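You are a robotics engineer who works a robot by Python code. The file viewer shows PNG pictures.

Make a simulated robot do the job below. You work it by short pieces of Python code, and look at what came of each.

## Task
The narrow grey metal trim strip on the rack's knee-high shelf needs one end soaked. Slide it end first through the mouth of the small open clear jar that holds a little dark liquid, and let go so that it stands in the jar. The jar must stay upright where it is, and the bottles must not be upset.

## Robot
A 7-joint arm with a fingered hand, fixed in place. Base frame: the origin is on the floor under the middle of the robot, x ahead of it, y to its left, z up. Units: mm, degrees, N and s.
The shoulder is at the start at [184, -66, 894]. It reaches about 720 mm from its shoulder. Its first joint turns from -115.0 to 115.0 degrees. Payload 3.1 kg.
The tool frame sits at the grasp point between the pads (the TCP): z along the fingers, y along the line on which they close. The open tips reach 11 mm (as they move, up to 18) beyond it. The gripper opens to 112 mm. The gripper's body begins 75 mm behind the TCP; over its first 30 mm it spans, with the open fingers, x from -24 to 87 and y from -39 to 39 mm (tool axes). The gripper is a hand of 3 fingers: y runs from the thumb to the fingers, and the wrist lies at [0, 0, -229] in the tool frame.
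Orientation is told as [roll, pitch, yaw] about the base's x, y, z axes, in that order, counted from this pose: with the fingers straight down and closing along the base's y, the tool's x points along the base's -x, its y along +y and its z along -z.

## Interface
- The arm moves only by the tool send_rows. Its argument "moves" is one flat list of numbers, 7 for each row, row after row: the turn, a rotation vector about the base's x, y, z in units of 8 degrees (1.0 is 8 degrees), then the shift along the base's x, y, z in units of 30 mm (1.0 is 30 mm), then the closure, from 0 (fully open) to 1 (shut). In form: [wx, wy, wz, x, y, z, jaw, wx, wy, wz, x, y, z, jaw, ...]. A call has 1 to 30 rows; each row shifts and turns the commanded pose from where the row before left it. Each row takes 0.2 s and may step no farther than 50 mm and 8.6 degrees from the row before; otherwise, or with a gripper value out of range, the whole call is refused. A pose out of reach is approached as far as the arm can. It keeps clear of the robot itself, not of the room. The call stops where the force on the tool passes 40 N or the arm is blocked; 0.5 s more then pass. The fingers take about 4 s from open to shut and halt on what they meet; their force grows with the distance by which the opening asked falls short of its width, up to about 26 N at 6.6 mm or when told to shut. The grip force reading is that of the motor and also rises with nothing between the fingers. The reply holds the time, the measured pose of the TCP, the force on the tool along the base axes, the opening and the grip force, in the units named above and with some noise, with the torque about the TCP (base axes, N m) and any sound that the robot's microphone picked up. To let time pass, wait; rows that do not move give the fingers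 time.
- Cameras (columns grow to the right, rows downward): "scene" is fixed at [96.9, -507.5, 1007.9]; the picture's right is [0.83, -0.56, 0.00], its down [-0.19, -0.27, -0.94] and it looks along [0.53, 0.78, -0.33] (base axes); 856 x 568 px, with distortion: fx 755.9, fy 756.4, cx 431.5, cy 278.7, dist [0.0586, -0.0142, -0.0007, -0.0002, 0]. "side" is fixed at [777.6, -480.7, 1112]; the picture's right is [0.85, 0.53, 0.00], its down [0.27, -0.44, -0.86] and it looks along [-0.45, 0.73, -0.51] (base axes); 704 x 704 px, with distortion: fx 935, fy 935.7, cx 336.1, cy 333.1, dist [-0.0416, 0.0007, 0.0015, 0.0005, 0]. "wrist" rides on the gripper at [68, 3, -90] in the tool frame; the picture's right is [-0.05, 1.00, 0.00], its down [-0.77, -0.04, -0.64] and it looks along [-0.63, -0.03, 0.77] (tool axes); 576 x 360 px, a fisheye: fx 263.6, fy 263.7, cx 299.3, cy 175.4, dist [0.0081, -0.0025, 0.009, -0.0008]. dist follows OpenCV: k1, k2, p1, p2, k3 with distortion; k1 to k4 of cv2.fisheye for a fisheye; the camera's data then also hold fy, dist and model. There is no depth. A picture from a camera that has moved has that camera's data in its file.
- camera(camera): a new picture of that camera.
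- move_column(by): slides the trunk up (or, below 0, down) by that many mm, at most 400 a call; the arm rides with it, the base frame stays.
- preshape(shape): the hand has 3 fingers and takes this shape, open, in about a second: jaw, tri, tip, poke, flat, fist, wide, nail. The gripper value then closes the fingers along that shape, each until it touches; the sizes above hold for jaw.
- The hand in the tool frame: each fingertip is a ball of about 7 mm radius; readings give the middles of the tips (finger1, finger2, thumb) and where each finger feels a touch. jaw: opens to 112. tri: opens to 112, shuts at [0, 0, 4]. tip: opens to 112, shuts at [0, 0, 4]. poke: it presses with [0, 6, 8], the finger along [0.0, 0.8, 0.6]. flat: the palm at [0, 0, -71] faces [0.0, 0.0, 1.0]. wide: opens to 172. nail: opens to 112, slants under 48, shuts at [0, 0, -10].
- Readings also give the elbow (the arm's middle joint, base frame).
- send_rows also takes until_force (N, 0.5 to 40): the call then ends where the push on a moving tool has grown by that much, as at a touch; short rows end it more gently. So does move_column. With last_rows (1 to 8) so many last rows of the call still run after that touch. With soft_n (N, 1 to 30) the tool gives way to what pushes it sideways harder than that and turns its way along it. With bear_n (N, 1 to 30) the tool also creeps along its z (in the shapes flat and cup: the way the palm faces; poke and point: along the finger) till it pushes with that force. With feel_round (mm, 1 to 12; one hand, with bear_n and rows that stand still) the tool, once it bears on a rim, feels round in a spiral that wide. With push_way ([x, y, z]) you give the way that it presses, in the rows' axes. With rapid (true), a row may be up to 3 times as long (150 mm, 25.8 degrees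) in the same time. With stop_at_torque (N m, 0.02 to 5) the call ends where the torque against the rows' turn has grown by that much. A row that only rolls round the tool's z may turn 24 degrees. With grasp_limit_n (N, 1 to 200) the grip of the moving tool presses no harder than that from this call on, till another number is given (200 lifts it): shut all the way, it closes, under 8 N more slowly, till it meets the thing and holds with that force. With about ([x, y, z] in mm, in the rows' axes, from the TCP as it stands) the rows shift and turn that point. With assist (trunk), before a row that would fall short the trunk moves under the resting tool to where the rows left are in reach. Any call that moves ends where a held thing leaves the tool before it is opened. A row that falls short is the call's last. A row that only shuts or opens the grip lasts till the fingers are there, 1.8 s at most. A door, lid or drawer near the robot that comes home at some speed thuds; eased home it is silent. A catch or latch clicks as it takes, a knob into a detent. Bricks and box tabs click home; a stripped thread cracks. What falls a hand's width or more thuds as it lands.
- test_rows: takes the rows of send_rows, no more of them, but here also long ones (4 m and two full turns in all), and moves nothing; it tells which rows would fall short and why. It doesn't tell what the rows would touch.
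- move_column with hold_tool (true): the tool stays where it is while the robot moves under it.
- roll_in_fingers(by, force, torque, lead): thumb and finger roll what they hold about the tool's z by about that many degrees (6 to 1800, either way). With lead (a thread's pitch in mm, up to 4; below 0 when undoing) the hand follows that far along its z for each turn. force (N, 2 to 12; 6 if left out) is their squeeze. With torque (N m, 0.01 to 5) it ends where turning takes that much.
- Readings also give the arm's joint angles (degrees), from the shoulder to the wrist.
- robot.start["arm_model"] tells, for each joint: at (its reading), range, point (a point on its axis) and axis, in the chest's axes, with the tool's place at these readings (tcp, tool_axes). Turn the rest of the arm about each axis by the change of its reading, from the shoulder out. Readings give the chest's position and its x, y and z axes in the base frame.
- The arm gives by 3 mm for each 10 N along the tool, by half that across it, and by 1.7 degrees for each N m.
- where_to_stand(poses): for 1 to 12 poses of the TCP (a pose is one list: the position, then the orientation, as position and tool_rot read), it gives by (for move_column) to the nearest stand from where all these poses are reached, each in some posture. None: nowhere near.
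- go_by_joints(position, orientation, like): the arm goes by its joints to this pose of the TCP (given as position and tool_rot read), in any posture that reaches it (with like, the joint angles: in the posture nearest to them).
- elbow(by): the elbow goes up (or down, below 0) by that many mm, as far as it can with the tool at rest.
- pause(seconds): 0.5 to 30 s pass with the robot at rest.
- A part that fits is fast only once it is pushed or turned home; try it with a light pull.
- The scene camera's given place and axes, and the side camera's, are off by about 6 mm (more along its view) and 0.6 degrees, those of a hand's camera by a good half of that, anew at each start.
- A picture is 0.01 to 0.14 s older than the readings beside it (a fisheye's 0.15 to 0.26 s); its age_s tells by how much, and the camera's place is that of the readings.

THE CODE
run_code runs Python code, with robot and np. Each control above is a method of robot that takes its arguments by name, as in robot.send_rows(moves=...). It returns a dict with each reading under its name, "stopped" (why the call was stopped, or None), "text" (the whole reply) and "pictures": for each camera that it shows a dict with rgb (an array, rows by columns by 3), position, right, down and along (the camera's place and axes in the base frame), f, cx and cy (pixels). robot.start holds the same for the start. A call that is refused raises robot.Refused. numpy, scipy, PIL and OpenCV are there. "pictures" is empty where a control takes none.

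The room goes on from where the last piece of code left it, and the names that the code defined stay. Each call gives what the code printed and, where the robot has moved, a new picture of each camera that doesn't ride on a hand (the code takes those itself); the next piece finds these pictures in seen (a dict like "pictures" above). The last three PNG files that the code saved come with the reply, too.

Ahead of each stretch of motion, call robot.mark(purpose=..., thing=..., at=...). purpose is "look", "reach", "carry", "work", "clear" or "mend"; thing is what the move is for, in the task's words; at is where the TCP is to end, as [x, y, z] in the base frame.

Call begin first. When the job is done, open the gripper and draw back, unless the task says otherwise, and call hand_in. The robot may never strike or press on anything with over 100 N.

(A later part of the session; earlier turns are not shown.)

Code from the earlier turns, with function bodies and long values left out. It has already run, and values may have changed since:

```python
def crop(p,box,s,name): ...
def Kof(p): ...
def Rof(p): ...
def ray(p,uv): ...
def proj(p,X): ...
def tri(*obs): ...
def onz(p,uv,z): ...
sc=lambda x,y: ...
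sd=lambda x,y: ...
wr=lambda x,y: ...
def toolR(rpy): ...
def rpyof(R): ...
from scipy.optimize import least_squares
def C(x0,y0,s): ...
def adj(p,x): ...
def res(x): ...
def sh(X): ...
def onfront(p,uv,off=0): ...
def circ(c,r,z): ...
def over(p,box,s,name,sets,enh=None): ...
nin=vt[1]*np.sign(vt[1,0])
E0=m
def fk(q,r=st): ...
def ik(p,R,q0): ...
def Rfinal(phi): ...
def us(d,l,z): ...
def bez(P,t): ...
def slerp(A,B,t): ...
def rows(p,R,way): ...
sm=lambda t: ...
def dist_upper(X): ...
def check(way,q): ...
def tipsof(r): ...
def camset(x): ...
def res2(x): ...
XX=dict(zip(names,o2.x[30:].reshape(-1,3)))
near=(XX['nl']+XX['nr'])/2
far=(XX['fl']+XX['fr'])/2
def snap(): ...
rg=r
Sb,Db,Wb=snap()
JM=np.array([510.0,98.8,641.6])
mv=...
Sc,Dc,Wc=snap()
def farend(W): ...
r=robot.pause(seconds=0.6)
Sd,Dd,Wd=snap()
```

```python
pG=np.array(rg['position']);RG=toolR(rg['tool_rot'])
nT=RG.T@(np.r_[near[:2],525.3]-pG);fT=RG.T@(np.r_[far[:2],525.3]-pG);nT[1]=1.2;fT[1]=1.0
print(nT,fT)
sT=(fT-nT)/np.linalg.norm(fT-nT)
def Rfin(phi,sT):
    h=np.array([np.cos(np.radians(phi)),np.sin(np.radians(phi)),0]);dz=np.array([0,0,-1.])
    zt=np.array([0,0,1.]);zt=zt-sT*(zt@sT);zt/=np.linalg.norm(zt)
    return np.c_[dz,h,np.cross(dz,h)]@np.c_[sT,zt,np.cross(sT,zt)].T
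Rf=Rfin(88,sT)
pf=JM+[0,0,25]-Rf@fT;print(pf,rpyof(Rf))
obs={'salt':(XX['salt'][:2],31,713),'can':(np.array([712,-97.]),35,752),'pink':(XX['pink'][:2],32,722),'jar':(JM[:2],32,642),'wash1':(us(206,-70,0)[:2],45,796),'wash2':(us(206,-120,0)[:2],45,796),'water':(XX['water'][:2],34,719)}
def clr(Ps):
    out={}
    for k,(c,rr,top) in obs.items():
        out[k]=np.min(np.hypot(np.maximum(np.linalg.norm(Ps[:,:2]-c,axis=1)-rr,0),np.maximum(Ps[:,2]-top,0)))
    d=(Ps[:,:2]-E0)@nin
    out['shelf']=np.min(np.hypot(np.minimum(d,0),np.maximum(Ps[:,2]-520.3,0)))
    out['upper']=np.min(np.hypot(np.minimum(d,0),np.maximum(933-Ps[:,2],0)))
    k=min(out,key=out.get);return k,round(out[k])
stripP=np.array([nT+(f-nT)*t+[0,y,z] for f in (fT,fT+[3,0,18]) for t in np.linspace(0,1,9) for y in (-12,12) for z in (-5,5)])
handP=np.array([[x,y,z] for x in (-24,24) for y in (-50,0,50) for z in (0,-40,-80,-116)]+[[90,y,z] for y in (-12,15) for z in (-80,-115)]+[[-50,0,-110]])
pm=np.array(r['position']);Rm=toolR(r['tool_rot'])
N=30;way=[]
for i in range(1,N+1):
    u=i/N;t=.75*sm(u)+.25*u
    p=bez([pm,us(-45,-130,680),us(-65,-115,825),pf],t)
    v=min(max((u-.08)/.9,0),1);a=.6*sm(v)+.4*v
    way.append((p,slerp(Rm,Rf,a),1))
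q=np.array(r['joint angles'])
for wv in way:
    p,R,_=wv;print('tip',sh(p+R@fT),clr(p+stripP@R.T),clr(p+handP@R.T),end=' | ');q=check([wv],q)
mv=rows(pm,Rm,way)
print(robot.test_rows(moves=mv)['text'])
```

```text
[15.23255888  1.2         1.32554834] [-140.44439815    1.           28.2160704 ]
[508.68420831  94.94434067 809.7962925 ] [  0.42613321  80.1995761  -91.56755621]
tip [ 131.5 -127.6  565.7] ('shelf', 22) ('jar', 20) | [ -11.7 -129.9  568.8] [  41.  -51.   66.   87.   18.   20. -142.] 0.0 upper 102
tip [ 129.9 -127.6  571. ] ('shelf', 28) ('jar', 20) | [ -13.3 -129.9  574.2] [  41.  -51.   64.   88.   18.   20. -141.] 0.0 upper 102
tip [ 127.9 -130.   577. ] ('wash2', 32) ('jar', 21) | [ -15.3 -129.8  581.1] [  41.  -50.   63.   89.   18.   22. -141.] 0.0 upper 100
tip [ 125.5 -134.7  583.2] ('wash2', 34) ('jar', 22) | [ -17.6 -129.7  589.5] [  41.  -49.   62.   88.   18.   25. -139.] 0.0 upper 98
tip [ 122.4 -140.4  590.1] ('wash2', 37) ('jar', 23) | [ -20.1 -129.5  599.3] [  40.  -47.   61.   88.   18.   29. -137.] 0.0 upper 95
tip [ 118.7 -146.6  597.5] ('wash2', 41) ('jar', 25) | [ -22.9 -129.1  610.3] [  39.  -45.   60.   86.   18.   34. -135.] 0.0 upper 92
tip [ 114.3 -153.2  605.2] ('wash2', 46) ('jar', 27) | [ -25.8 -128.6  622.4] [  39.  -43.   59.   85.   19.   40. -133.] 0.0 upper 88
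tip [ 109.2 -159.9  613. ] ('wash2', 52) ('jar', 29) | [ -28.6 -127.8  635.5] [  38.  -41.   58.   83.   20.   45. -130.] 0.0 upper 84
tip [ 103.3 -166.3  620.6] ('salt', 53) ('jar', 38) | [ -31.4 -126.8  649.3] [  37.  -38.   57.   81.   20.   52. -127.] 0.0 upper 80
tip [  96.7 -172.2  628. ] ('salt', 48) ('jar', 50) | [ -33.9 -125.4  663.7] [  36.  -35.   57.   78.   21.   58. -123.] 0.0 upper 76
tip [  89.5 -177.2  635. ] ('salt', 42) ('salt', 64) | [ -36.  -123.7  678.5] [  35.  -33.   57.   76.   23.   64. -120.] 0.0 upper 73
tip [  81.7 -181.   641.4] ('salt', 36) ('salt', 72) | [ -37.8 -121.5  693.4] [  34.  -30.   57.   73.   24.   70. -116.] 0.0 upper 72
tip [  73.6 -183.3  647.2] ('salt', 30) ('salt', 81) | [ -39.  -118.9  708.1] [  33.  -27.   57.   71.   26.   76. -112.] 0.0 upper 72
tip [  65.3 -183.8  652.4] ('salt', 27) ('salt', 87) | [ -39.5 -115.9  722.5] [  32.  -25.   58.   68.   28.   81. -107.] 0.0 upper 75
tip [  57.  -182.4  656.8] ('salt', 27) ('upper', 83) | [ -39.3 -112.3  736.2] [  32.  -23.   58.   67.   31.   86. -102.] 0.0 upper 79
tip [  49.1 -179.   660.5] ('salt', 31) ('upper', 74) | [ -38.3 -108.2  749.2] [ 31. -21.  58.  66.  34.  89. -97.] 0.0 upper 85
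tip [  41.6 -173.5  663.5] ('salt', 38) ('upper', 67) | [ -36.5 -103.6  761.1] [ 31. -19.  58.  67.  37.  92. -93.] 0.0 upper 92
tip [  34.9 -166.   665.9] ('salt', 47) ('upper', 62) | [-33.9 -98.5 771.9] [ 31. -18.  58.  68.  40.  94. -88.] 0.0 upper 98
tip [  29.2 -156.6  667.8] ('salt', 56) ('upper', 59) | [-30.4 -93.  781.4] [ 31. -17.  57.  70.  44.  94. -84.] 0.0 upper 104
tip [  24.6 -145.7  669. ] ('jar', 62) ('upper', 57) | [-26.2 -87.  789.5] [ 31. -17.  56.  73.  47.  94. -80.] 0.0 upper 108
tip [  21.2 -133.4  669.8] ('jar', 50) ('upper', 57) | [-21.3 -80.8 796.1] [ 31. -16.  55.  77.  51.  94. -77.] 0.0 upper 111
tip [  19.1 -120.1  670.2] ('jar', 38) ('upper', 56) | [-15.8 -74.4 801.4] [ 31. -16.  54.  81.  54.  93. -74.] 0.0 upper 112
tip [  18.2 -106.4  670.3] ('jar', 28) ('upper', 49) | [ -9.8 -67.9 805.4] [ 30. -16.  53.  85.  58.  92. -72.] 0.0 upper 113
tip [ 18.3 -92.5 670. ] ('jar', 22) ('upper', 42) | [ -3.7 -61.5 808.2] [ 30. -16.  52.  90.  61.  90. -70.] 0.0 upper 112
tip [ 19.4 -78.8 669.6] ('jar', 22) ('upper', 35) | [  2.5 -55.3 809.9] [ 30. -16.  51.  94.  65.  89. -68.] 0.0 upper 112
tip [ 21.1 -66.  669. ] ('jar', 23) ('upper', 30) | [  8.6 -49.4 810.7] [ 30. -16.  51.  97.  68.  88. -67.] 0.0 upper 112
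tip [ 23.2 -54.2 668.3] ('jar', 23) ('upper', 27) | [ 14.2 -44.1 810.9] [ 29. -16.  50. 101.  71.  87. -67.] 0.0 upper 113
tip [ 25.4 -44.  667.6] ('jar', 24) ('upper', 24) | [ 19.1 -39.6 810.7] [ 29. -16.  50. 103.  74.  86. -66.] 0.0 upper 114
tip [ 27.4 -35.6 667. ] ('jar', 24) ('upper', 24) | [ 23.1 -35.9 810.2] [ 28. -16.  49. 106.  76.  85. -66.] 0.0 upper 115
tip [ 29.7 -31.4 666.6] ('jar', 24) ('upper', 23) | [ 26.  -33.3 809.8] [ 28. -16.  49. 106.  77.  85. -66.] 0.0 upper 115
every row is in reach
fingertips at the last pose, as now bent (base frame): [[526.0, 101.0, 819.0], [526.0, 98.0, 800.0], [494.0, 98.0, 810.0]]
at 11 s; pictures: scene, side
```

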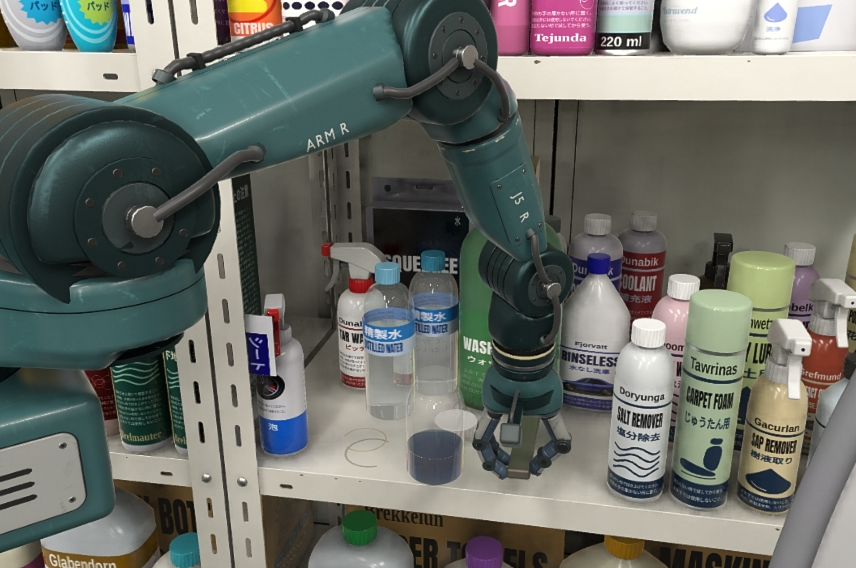

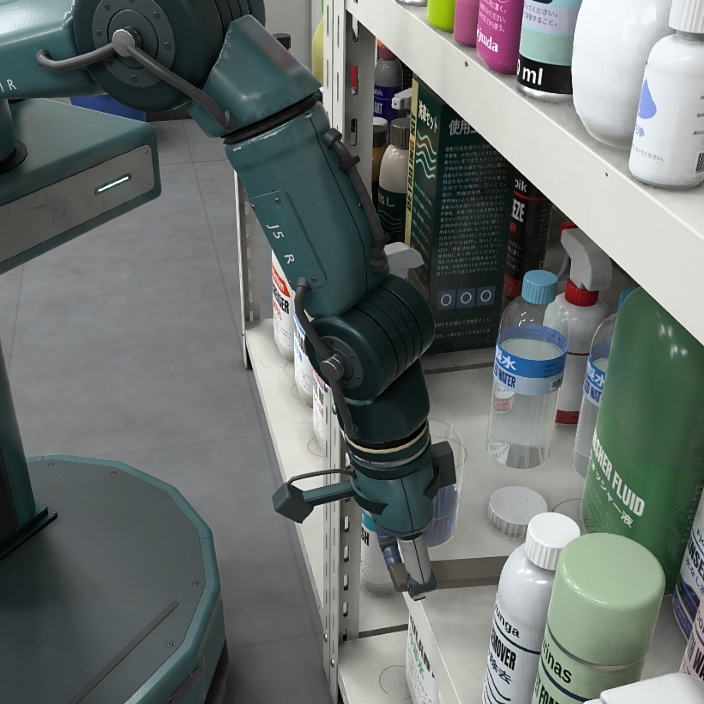

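```python
Rf=Rfin(84,sT)
pf=JM+[0,0,20]-Rf@fT;print(pf,rpyof(Rf))
way=[]
for i in range(1,N+1):
    u=i/N;t=.75*sm(u)+.25*u
    p=bez([pm,us(-85,-127,675),us(-75,-105,825),pf],t)
    v=min(max((u-.08)/.9,0),1);a=.6*sm(v)+.4*v
    way.append((p,slerp(Rm,Rf,a),1))
q=np.array(r['joint angles'])
for wv in way:
    p,R,_=wv;print('tip',sh(p+R@fT),clr(p+stripP@R.T),clr(p+handP@R.T),end=' | ');q=check([wv],q)
mv=rows(pm,Rm,way)
print(robot.test_rows(moves=mv)['text'])
```

```text
[508.41845631  95.04551785 804.7962925 ] [  0.42613321  80.1995761  -95.56755621]
tip [ 130.2 -127.5  565.5] ('shelf', 22) ('jar', 20) | [ -13.  -129.8  568.7] [  41.  -51.   65.   88.   18.   19. -142.] 0.0 upper 103
tip [ 126.9 -127.4  570.7] ('shelf', 27) ('jar', 21) | [ -16.3 -129.7  573.8] [  42.  -51.   64.   89.   18.   19. -142.] 0.0 upper 104
tip [ 122.9 -129.6  576.4] ('shelf', 33) ('jar', 23) | [ -20.3 -129.4  580.5] [  42.  -51.   63.   90.   18.   21. -141.] 0.0 upper 104
tip [ 118.1 -134.2  582.6] ('shelf', 38) ('jar', 25) | [ -25.  -129.   588.6] [  42.  -50.   61.   90.   19.   24. -140.] 0.0 upper 104
tip [ 112.6 -139.7  589.3] ('shelf', 45) ('jar', 27) | [ -29.9 -128.5  598.1] [  42.  -49.   60.   90.   19.   28. -139.] 0.0 upper 103
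tip [ 106.6 -145.8  596.6] ('shelf', 52) ('jar', 30) | [ -35.  -127.8  608.8] [  42.  -47.   59.   89.   20.   33. -137.] 0.0 upper 102
tip [ 100.  -152.3  604.2] ('shelf', 59) ('jar', 32) | [ -40.1 -126.9  620.7] [  41.  -45.   57.   88.   20.   38. -135.] 0.0 upper 101
tip [  92.8 -158.8  611.9] ('salt', 56) ('jar', 35) | [ -44.9 -125.7  633.5] [  41.  -43.   56.   87.   21.   43. -132.] 0.0 upper 100
tip [  85.3 -165.1  619.6] ('salt', 49) ('jar', 43) | [ -49.2 -124.2  647.2] [  40.  -41.   56.   85.   22.   49. -129.] 0.0 upper 98
tip [  77.4 -170.8  626.9] ('salt', 43) ('jar', 54) | [ -52.9 -122.4  661.5] [  40.  -38.   55.   84.   23.   55. -126.] 0.0 upper 97
tip [  69.3 -175.5  633.9] ('salt', 35) ('jar', 67) | [ -55.9 -120.2  676.1] [  39.  -35.   55.   82.   24.   61. -122.] 0.0 upper 95
tip [  61.1 -179.1  640.3] ('salt', 29) ('jar', 80) | [ -58.  -117.7  690.9] [  38.  -33.   55.   79.   26.   67. -118.] 0.0 upper 95
tip [  52.9 -181.2  646.1] ('salt', 26) ('salt', 89) | [ -59.1 -114.7  705.6] [  37.  -31.   55.   78.   28.   72. -114.] 0.0 upper 97
tip [  45.  -181.5  651.1] ('salt', 26) ('salt', 95) | [ -59.1 -111.2  720. ] [  37.  -28.   55.   76.   30.   77. -110.] 0.0 upper 101
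tip [  37.5 -179.9  655.5] ('salt', 30) ('upper', 96) | [ -58.1 -107.4  733.7] [  36.  -26.   55.   75.   32.   82. -105.] 0.0 upper 106
tip [  30.6 -176.3  659.1] ('salt', 36) ('upper', 88) | [ -55.9 -103.1  746.7] [  36.  -25.   55.   74.   35.   85. -100.] 0.0 upper 111
tip [  24.5 -170.7  662. ] ('salt', 44) ('upper', 82) | [-52.7 -98.3 758.6] [ 36. -23.  55.  75.  39.  88. -95.] 0.0 upper 117
tip [  19.3 -163.1  664.2] ('salt', 51) ('upper', 76) | [-48.5 -93.2 769.3] [ 35. -22.  55.  76.  42.  89. -91.] 0.0 upper 121
tip [  15.3 -153.7  665.8] ('salt', 59) ('upper', 73) | [-43.3 -87.8 778.8] [ 35. -21.  54.  78.  46.  90. -87.] 0.0 upper 124
tip [  12.5 -142.8  666.9] ('jar', 60) ('upper', 70) | [-37.3 -82.1 786.7] [ 35. -21.  53.  81.  49.  90. -83.] 0.0 upper 125
tip [  10.9 -130.6  667.4] ('jar', 48) ('upper', 69) | [-30.6 -76.2 793.3] [ 35. -20.  53.  84.  53.  90. -80.] 0.0 upper 125
tip [  10.5 -117.5  667.5] ('jar', 36) ('upper', 67) | [-23.4 -70.2 798.4] [ 35. -20.  52.  88.  57.  89. -77.] 0.0 upper 123
tip [  11.2 -104.   667.2] ('jar', 25) ('upper', 58) | [-15.9 -64.2 802.1] [ 35. -20.  51.  92.  61.  88. -74.] 0.0 upper 121
tip [ 12.9 -90.4 666.7] ('jar', 18) ('upper', 50) | [ -8.4 -58.3 804.6] [ 34. -20.  50.  95.  65.  87. -73.] 0.0 upper 120
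tip [ 15.3 -77.2 665.9] ('jar', 19) ('upper', 43) | [ -0.9 -52.6 806.1] [ 34. -20.  50.  99.  68.  86. -71.] 0.0 upper 120
tip [ 18.3 -64.6 664.9] ('jar', 19) ('upper', 38) | [  6.1 -47.4 806.6] [ 33. -20.  49. 102.  72.  85. -70.] 0.0 upper 119
tip [ 21.4 -53.3 663.9] ('jar', 19) ('upper', 33) | [ 12.6 -42.6 806.5] [ 33. -20.  49. 105.  75.  84. -70.] 0.0 upper 120
tip [ 24.4 -43.4 663. ] ('jar', 19) ('upper', 31) | [ 18.2 -38.6 806. ] [ 32. -20.  49. 108.  79.  83. -69.] 0.0 upper 120
tip [ 27.  -35.3 662.2] ('jar', 19) ('upper', 30) | [ 22.7 -35.3 805.4] [ 32. -20.  49. 110.  81.  83. -69.] 0.0 upper 121
tip [ 29.7 -31.4 661.6] ('jar', 19) ('upper', 29) | [ 25.9 -33.  804.8] [ 31. -20.  49. 111.  82.  82. -69.] 0.0 upper 121
every row is in reach
fingertips at the last pose, as now bent (base frame): [[526.0, 99.0, 814.0], [526.0, 97.0, 794.0], [494.0, 99.0, 805.0]]
at 11 s; pictures: scene, side
```

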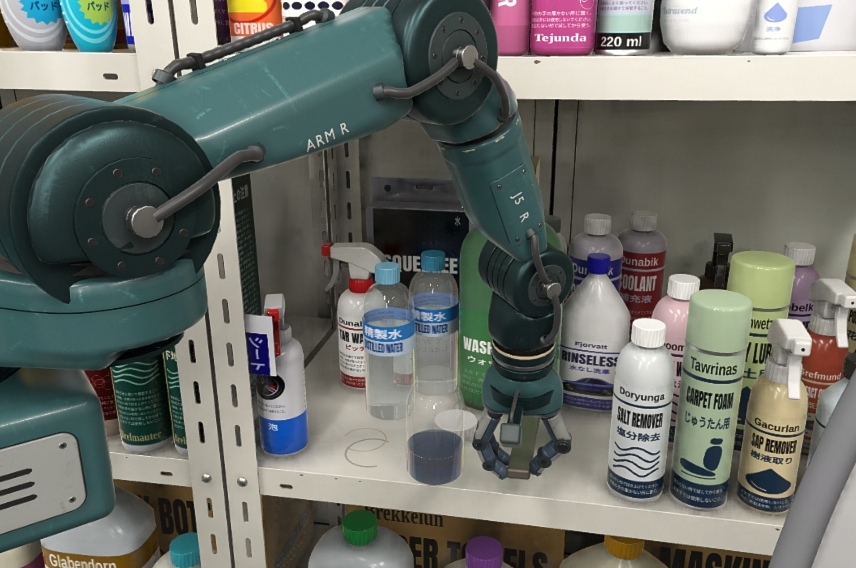

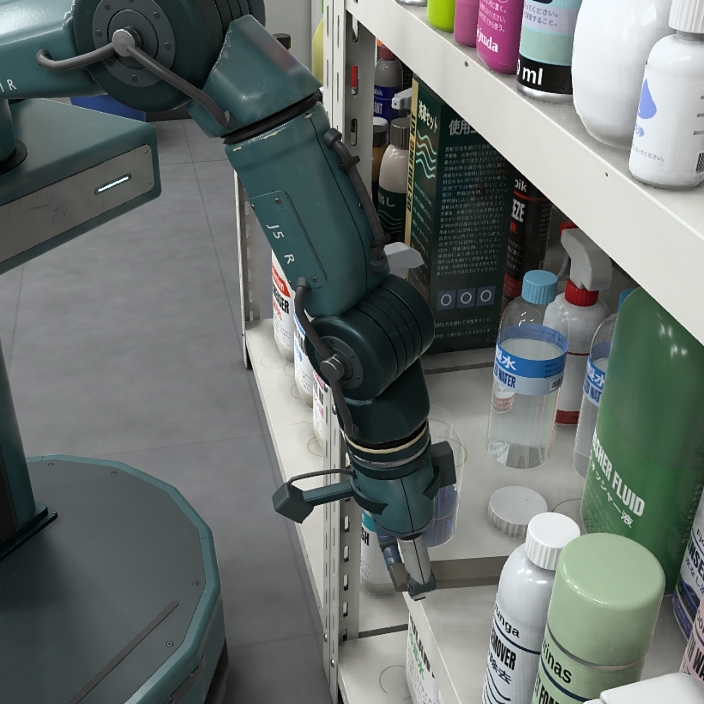

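```python
robot.mark(purpose='carry',thing='grey metal trim strip',at=[float(x) for x in pf])
r=robot.send_rows(moves=mv)
print(r['text'])
Se,De,We=snap()
pm=np.array(r['position']);Rm=toolR(r['tool_rot'])
zt=np.array([0,0,1.]);zt=zt-sT*(zt@sT);zt/=np.linalg.norm(zt)
def corners(p,R,nT,fT):
    s=(fT-nT)/np.linalg.norm(fT-nT);z=np.array([0,0,1.]);z=z-s*(z@s);z/=np.linalg.norm(z);y=np.cross(s,z)
    return p+np.array([e+a*11.3*y+b*5*z for e in (nT,fT) for a in (-1,1) for b in (-1,1)])@R.T
sets=[corners(pm,Rm,nT,fT),circ(JM,19.5,641.6)]
over(Se,(380,220,500,430),5,'a.png',sets)
over(De,(360,230,500,470),4,'b.png',sets)
over(We,(230,110,380,330),5,'c.png',sets)
```

```text
time_s: 17.0
position: [509.5, 96.1, 803.8]
tool_rot: [0.0, 80.2, -95.6]
wrist_force: [-0.2, -0.1, -0.8]
ft_torque: [0.0, 0.03, -0.01]
width: 23.0
finger_force: 26.2
shape: jaw
fingertips: [[10.8, 17.7, 4.2], [-9.9, 17.4, 3.9], [0.3, -15.8, 2.0]]
touch: [[9.4, 13.6, 4.0], [-10.1, 13.2, 3.9], [0.1, -10.7, 2.3]]
joint angles: [29.6, -18.6, 48.5, 111.1, 81.7, 82.7, -69.6]
elbow: [373.1, -107.5, 1045.5]
joints allow a turn about the tool's z of: [240.0, -110.0]
trunk travel left (down, up): [-491.0, 499.0]
chest position: [2.0, 0.9, 914.6]
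chest axes: [[1.0, 0.0, -0.0019], [0.0, 1.0, -0.0003], [0.0019, 0.0003, 1.0]]
at 17 s; pictures: scene, side, a.png, b.png, c.png
```

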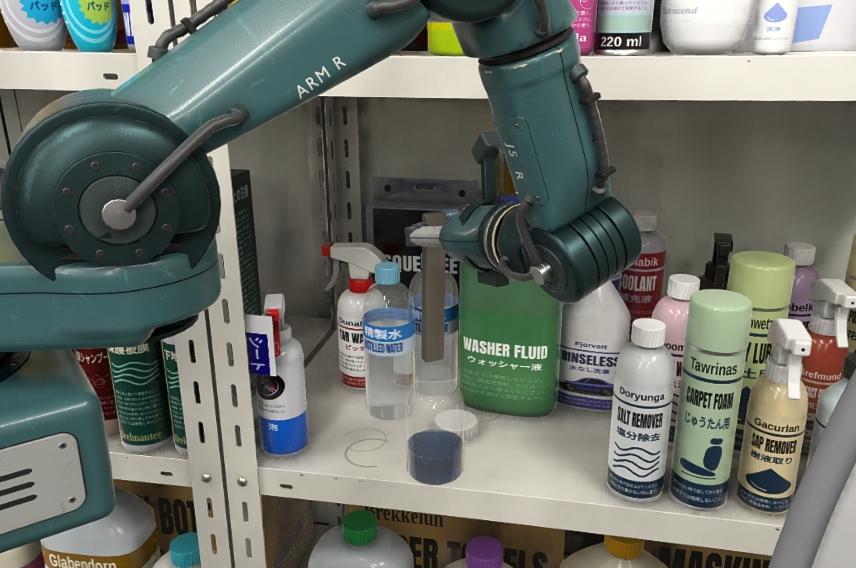

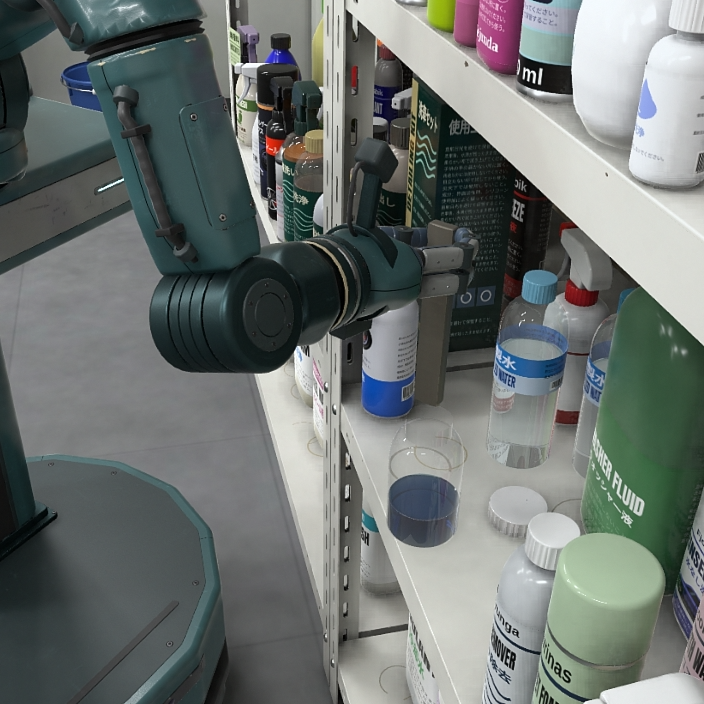

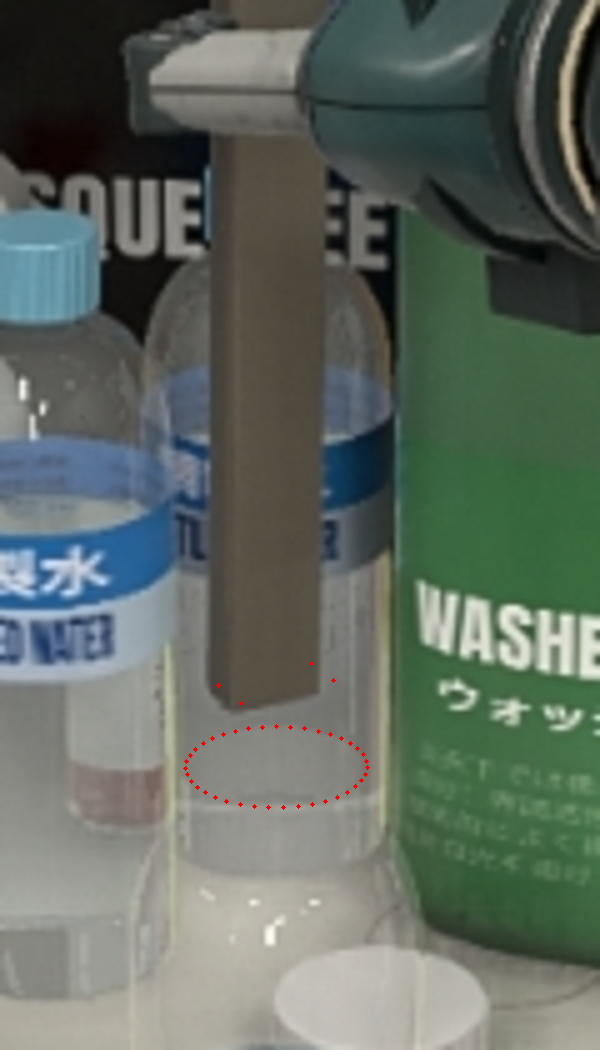

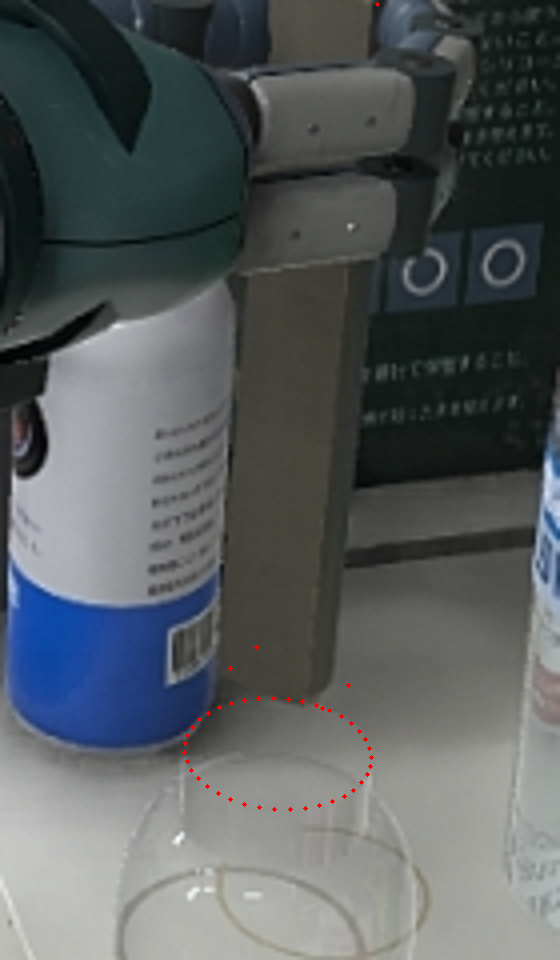

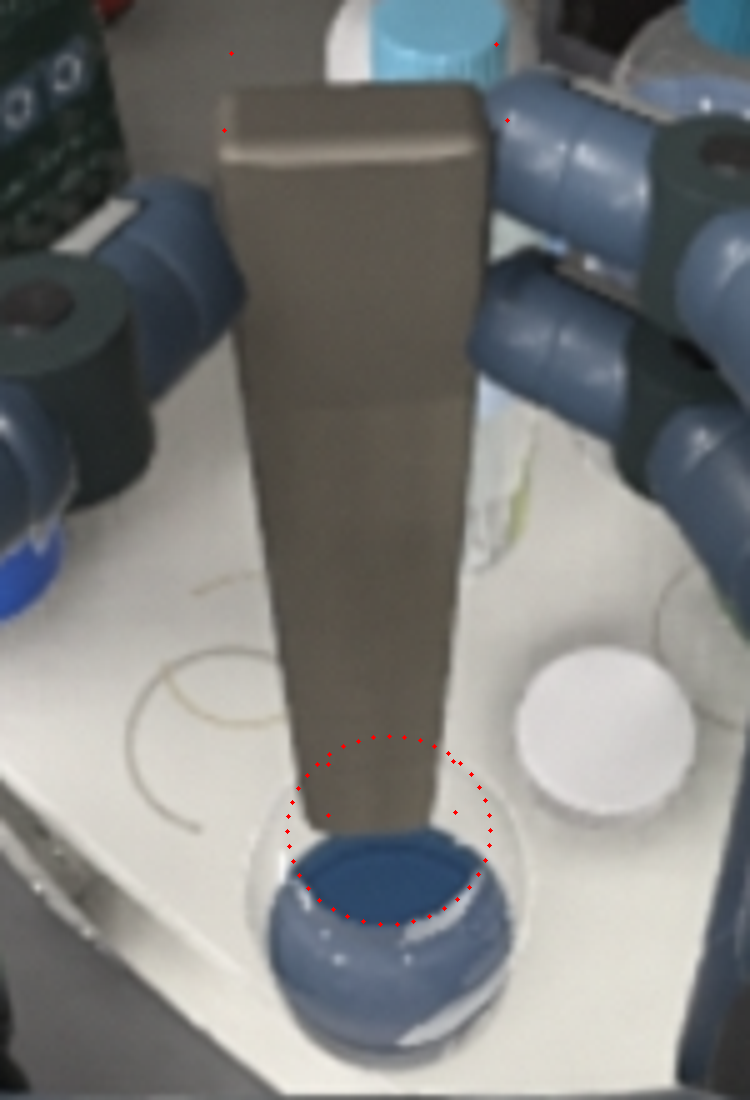

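```python
over(Se,(405,335,465,405),14,'a.png',[],(40,190))
over(De,(395,375,470,455),12,'b.png',[],(40,190))
over(We,(270,240,345,330),11,'c.png',[],(30,230))
```

```text
at 17 s; pictures: a.png, b.png, c.png
```

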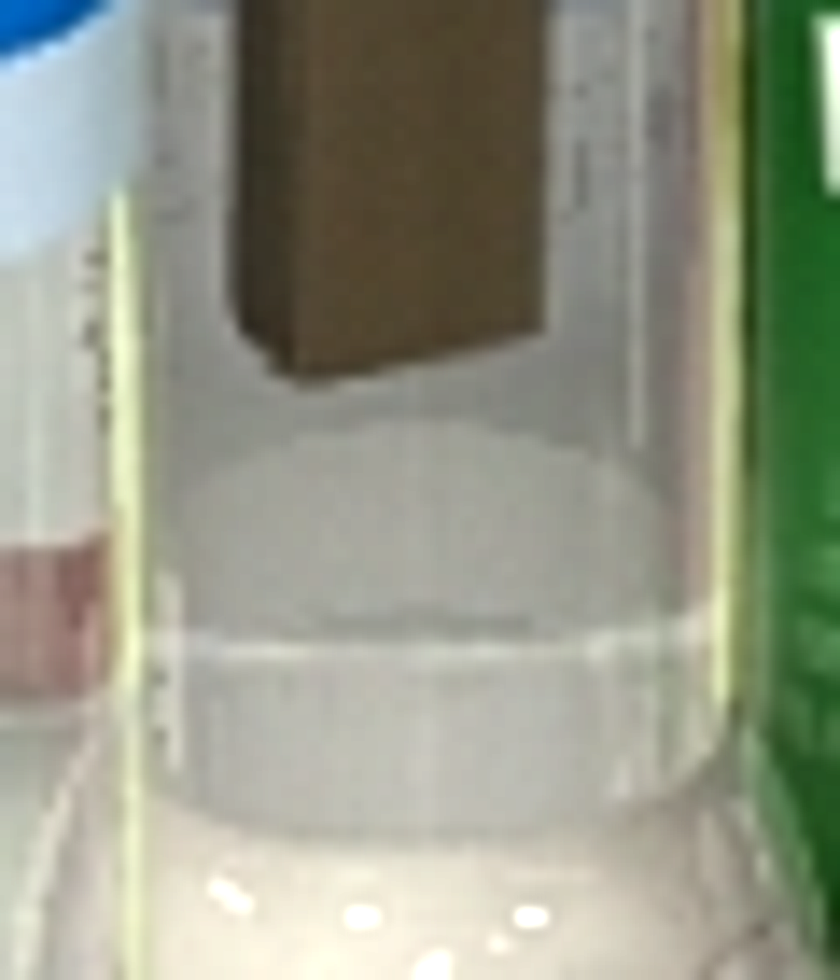

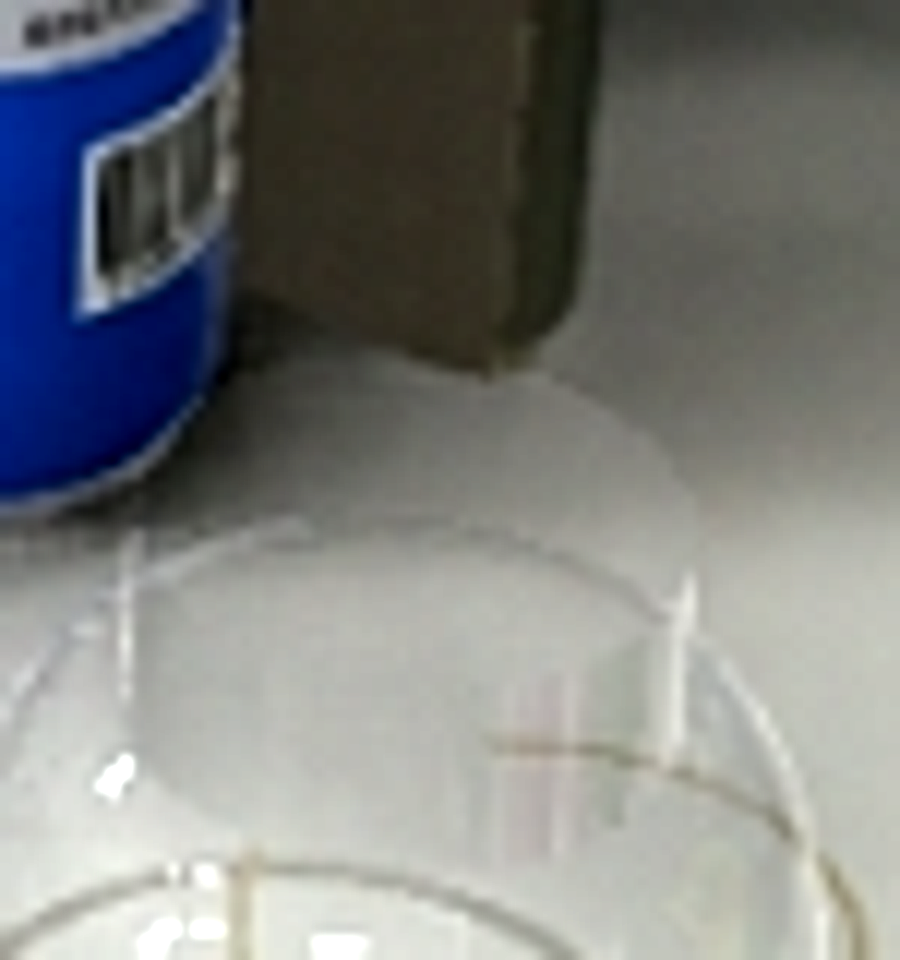

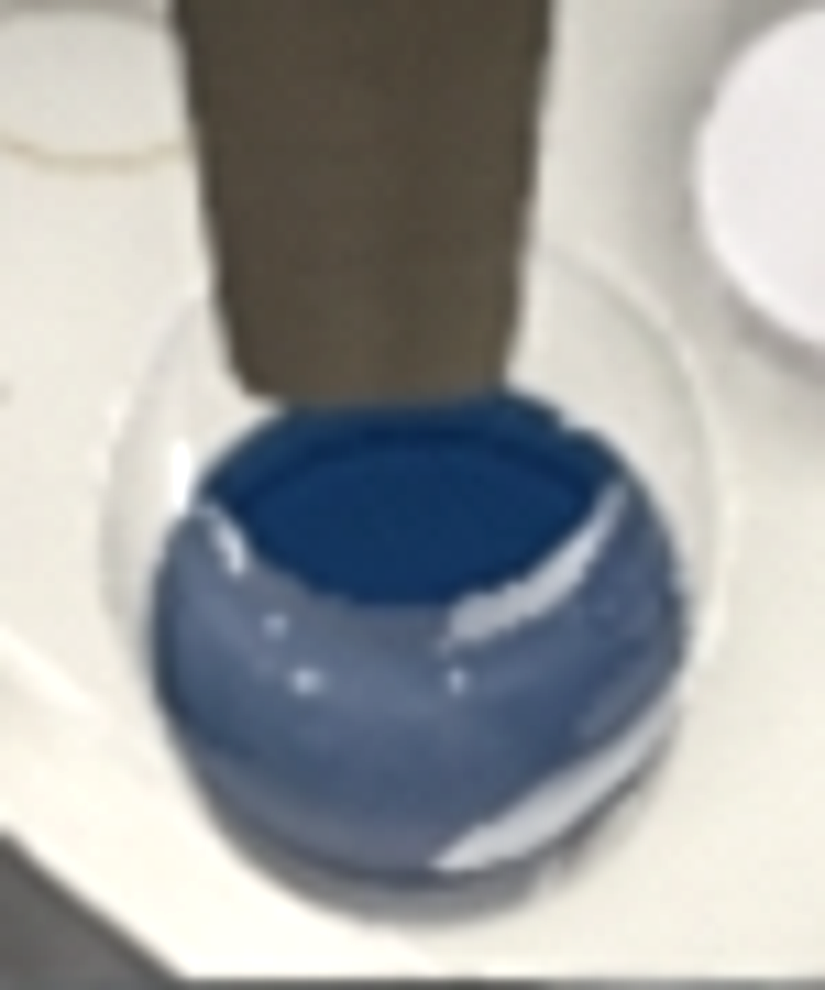

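```python
over(Se,(400,195,470,265),12,'a.png',[],(10,160))
over(De,(405,205,490,305),10,'b.png',[],(10,160))
```

```text
at 17 s; pictures: a.png, b.png
```

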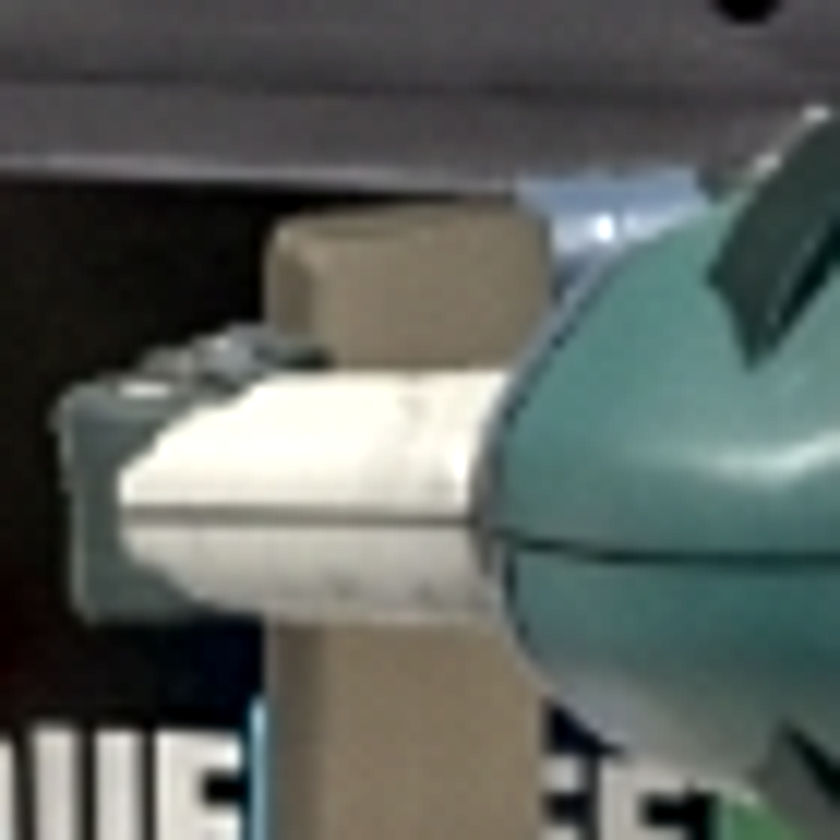

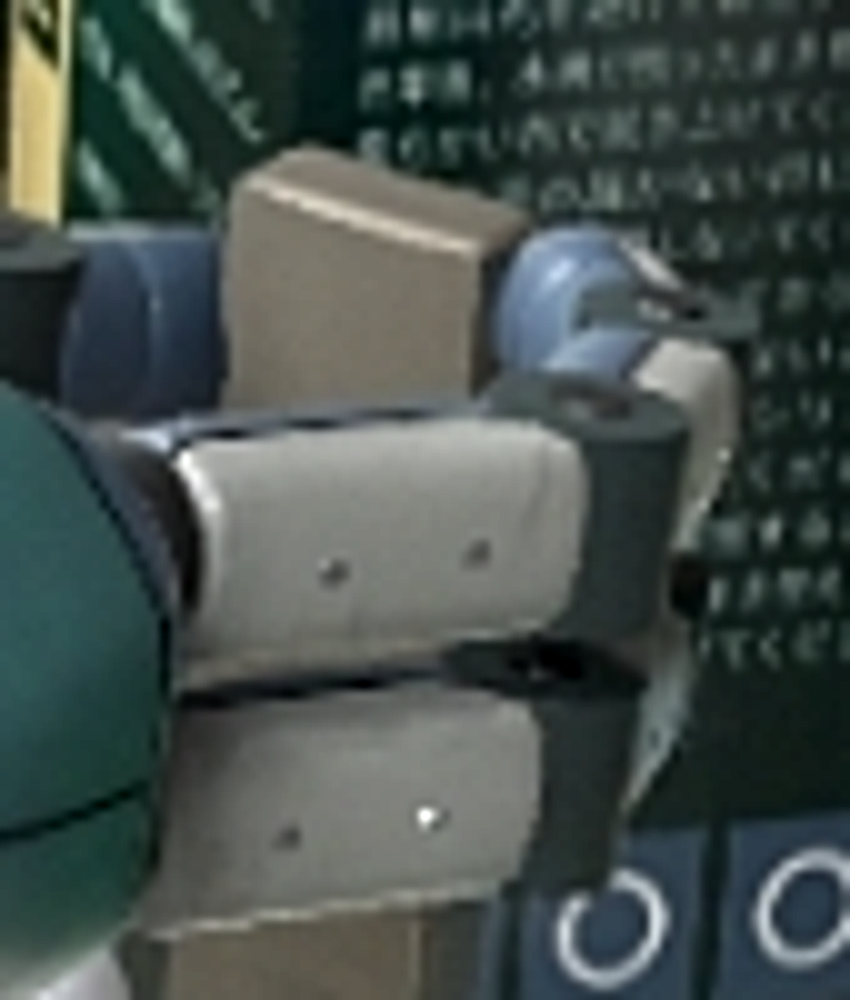

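```python
s6=C(405,335,14);d6=C(395,375,12);w6=C(270,240,11);s7=C(400,195,12);d7=C(405,205,10)
B=tri((Se,s6(387,322)),(De,d6(405,305)));M=tri((Se,s6(421,532)),(De,d6(418,520)));T=tri((Se,s7(408,226)),(De,d7(385,200)))
print(B,M,T,np.linalg.norm(T[0]-B[0]))
print('front right',tri((Se,s6(546,331)),(De,d6(505,385))),'wrist',onz(We,w6(505,400),B[0][2]),onz(We,w6(235,405),B[0][2]))
rim=np.array([onz(We,w6(*uv),641.6)[:2] for uv in [(212,502),(255,555),(330,594),(410,605),(490,590),(570,540),(615,490)]])
print(rim)
of=least_squares(lambda c:np.linalg.norm(rim-c[:2],axis=1)-c[2],[510,99,18]);print(of.x)
print('pred',pm+Rm@fT,pm+Rm@nT)
```

```text
(array([507.9,  99.9, 659. ]), [0.7, 0.7]) (array([510.3,  99.3, 641.4]), [0.2, 0.2]) (array([510.2,  99.7, 817.9]), [0.2, 0.2]) 158.91677066942933
front right (array([518.3,  94.3, 658.5]), [0.3, 0.3]) wrist [516.7  91.2 659. ] [494.9  93.4 659. ]
[[491.5  90.6]
 [494.7  85.4]
 [500.7  81.2]
 [507.3  79.4]
 [514.1  79.8]
 [521.5  83.4]
 [525.9  87.3]]
[509.51859365  99.52136994  20.2747175 ]
pred [510.87573903  99.88317494 660.60233755] [511.07474197  99.86322449 818.58466291]
at 17 s; pictures: none, as the robot has not moved
```

```python
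robot.mark(purpose='carry',thing='grey metal trim strip',at=[509.8,96.1,667.0])
dzs=[2,3,4,5]+[5]*22+[3]
mv=[]
for i,dz in enumerate(dzs):
    k=1/3 if i<3 else 0
    mv+=[0,-.9/8*k,0,.4/30*k,0,-dz/30,1]
print(sum(dzs))
r=robot.send_rows(moves=mv,until_force=2.0)
print(r['stopped'],r['text'])
Sf,Df,Wf=snap()
sets=[circ([509.7,99.2],30.5,554.1),circ(M[0],19.5,641.4)]
over(Sf,(380,320,500,500),6,'a.png',sets)
over(Df,(360,350,500,560),5,'b.png',sets)
over(Wf,(210,110,400,330),5,'c.png',[])
```

```text
127
None time_s: 22.9
position: [508.8, 95.0, 677.1]
tool_rot: [5.9, 80.2, -89.8]
wrist_force: [-0.4, 0.0, -0.8]
ft_torque: [0.01, 0.01, -0.01]
width: 23.6
finger_force: 26.4
shape: jaw
fingertips: [[10.3, 16.0, 3.9], [-10.4, 16.3, 3.2], [-0.5, -16.4, 2.9]]
touch: [[9.2, 12.1, 4.6], [-9.5, 11.5, 3.6], [0.1, -11.6, 1.7]]
joint angles: [27.6, -15.6, 76.7, 93.9, 82.4, 81.3, -81.6]
elbow: [414.0, -115.0, 935.0]
joints allow a turn about the tool's z of: [250.0, -90.0]
trunk travel left (down, up): [-491.0, 499.0]
chest position: [2.1, 0.9, 914.6]
chest axes: [[1.0, 0.0, -0.002], [0.0, 1.0, -0.0003], [0.002, 0.0003, 1.0]]
at 23 s; pictures: scene, side, a.png, b.png, c.png
```

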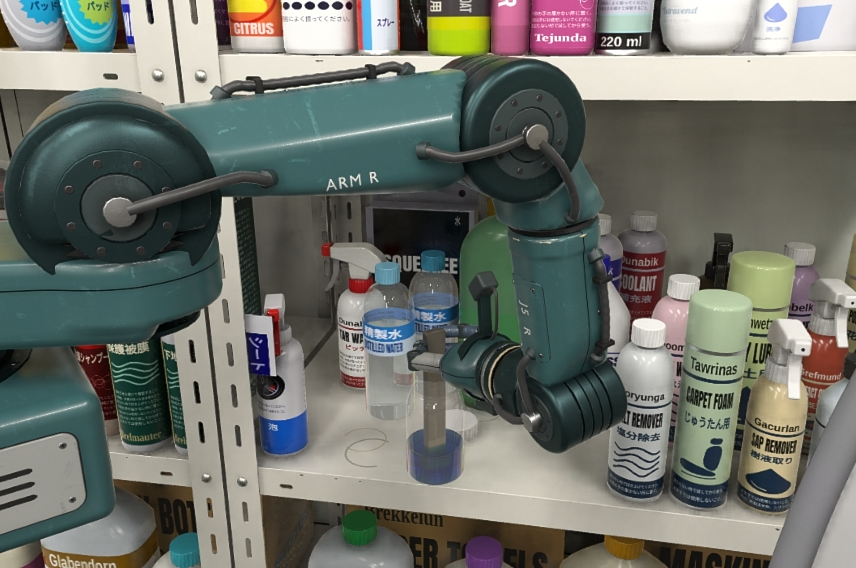

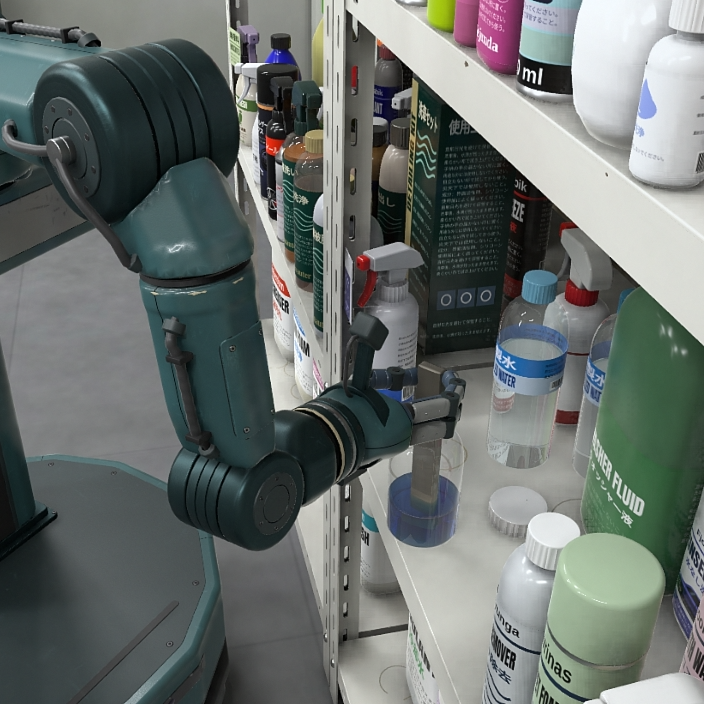

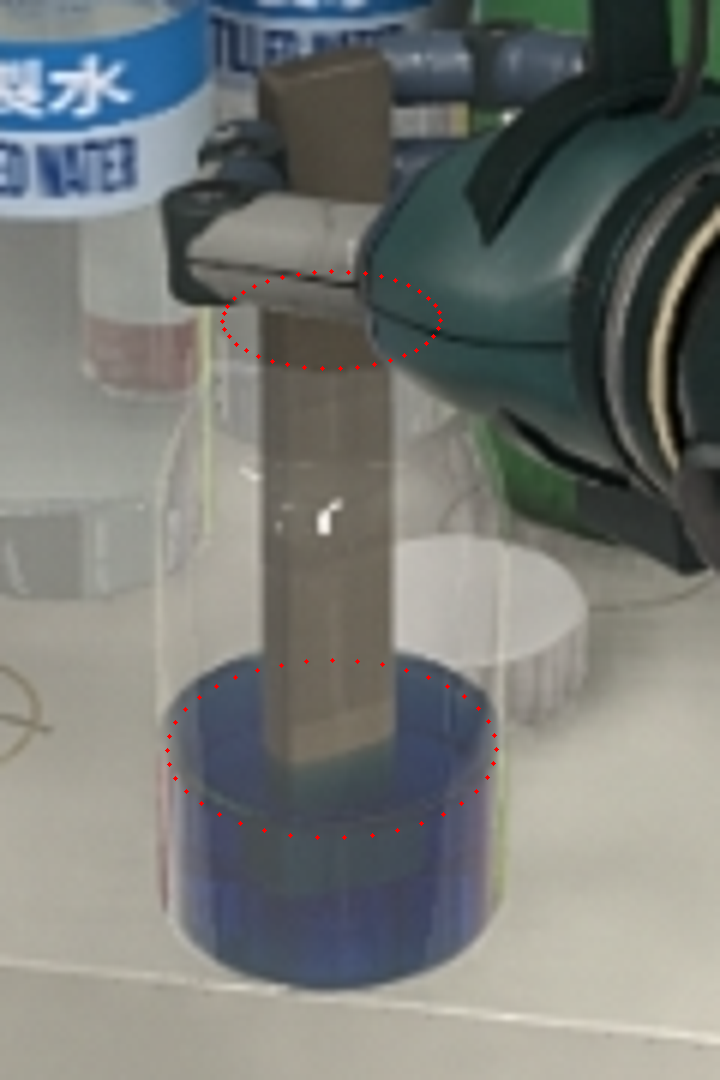

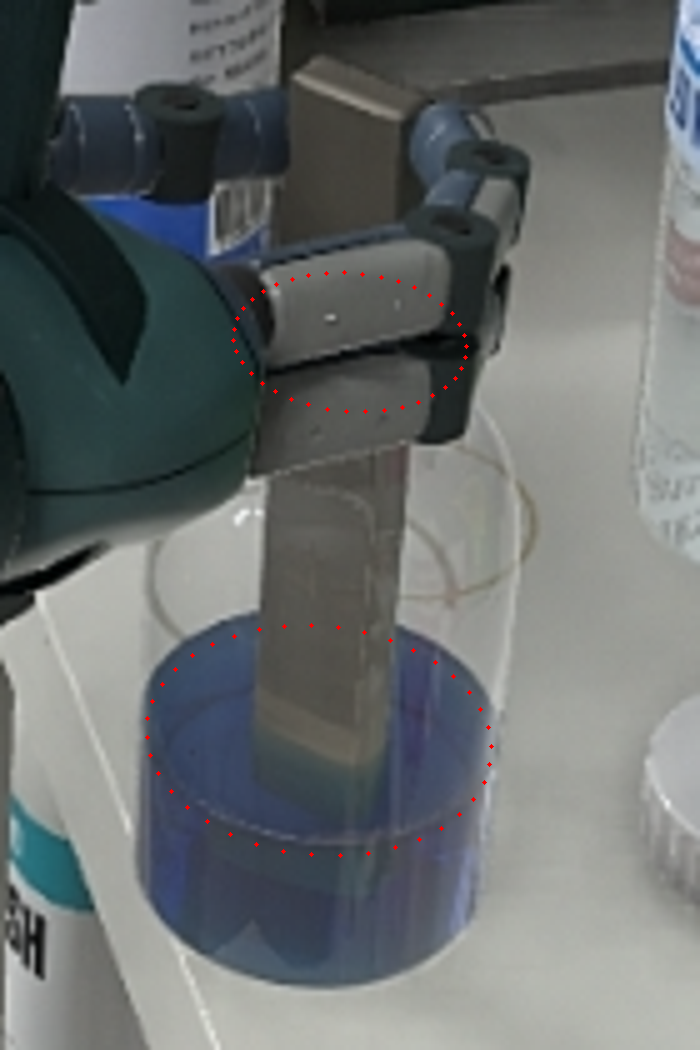

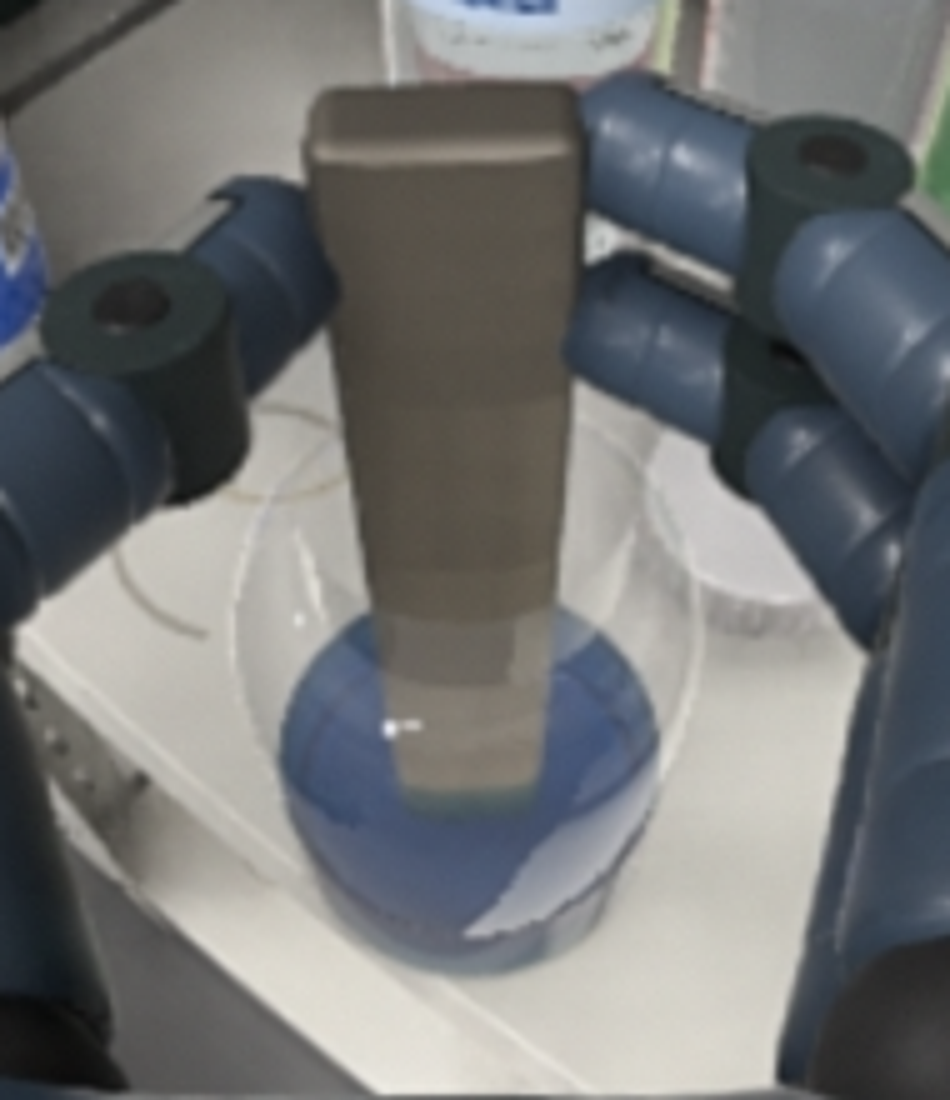

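```python
mv=[]
for dz in [2,2,1.5,1]+[.7]*9: mv+=[0,0,0,0,0,-dz/30,1]
r=robot.send_rows(moves=mv,until_force=1.2)
print(r['stopped'],r['text'])
Sf,Df,Wf=snap()
over(Sf,(380,320,500,500),6,'a.png',sets)
over(Df,(360,350,500,560),5,'b.png',sets)
over(Wf,(210,110,400,330),5,'c.png',[])
```

```text
stopped in row 9: the force on the tool changed by as much as was asked; the commanded pose now lies on the row's line, as far along as the tool got time_s: 25.2
position: [508.7, 95.2, 668.1]
tool_rot: [5.8, 80.0, -89.9]
wrist_force: [-0.7, -0.2, -0.1]
ft_torque: [0.04, 0.03, 0.0]
width: 23.6
finger_force: 26.2
shape: jaw
fingertips: [[10.3, 16.0, 3.9], [-10.4, 16.3, 3.2], [-0.5, -16.4, 2.9]]
touch: [[10.7, 12.0, 2.9], [-9.8, 11.6, 3.2], [-0.3, -12.1, 1.8]]
joint angles: [27.4, -15.3, 78.6, 92.2, 82.4, 81.3, -81.9]
elbow: [413.6, -113.0, 925.5]
joints allow a turn about the tool's z of: [250.0, -90.0]
trunk travel left (down, up): [-491.0, 499.0]
chest position: [2.0, 0.8, 914.7]
chest axes: [[1.0, 0.0, -0.0019], [0.0, 1.0, -0.0003], [0.0019, 0.0003, 1.0]]
stopped in row 9: the force on the tool changed by as much as was asked; the commanded pose now lies on the row's line, as far along as the tool got
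at 25 s; pictures: scene, side, a.png, b.png, c.png
```

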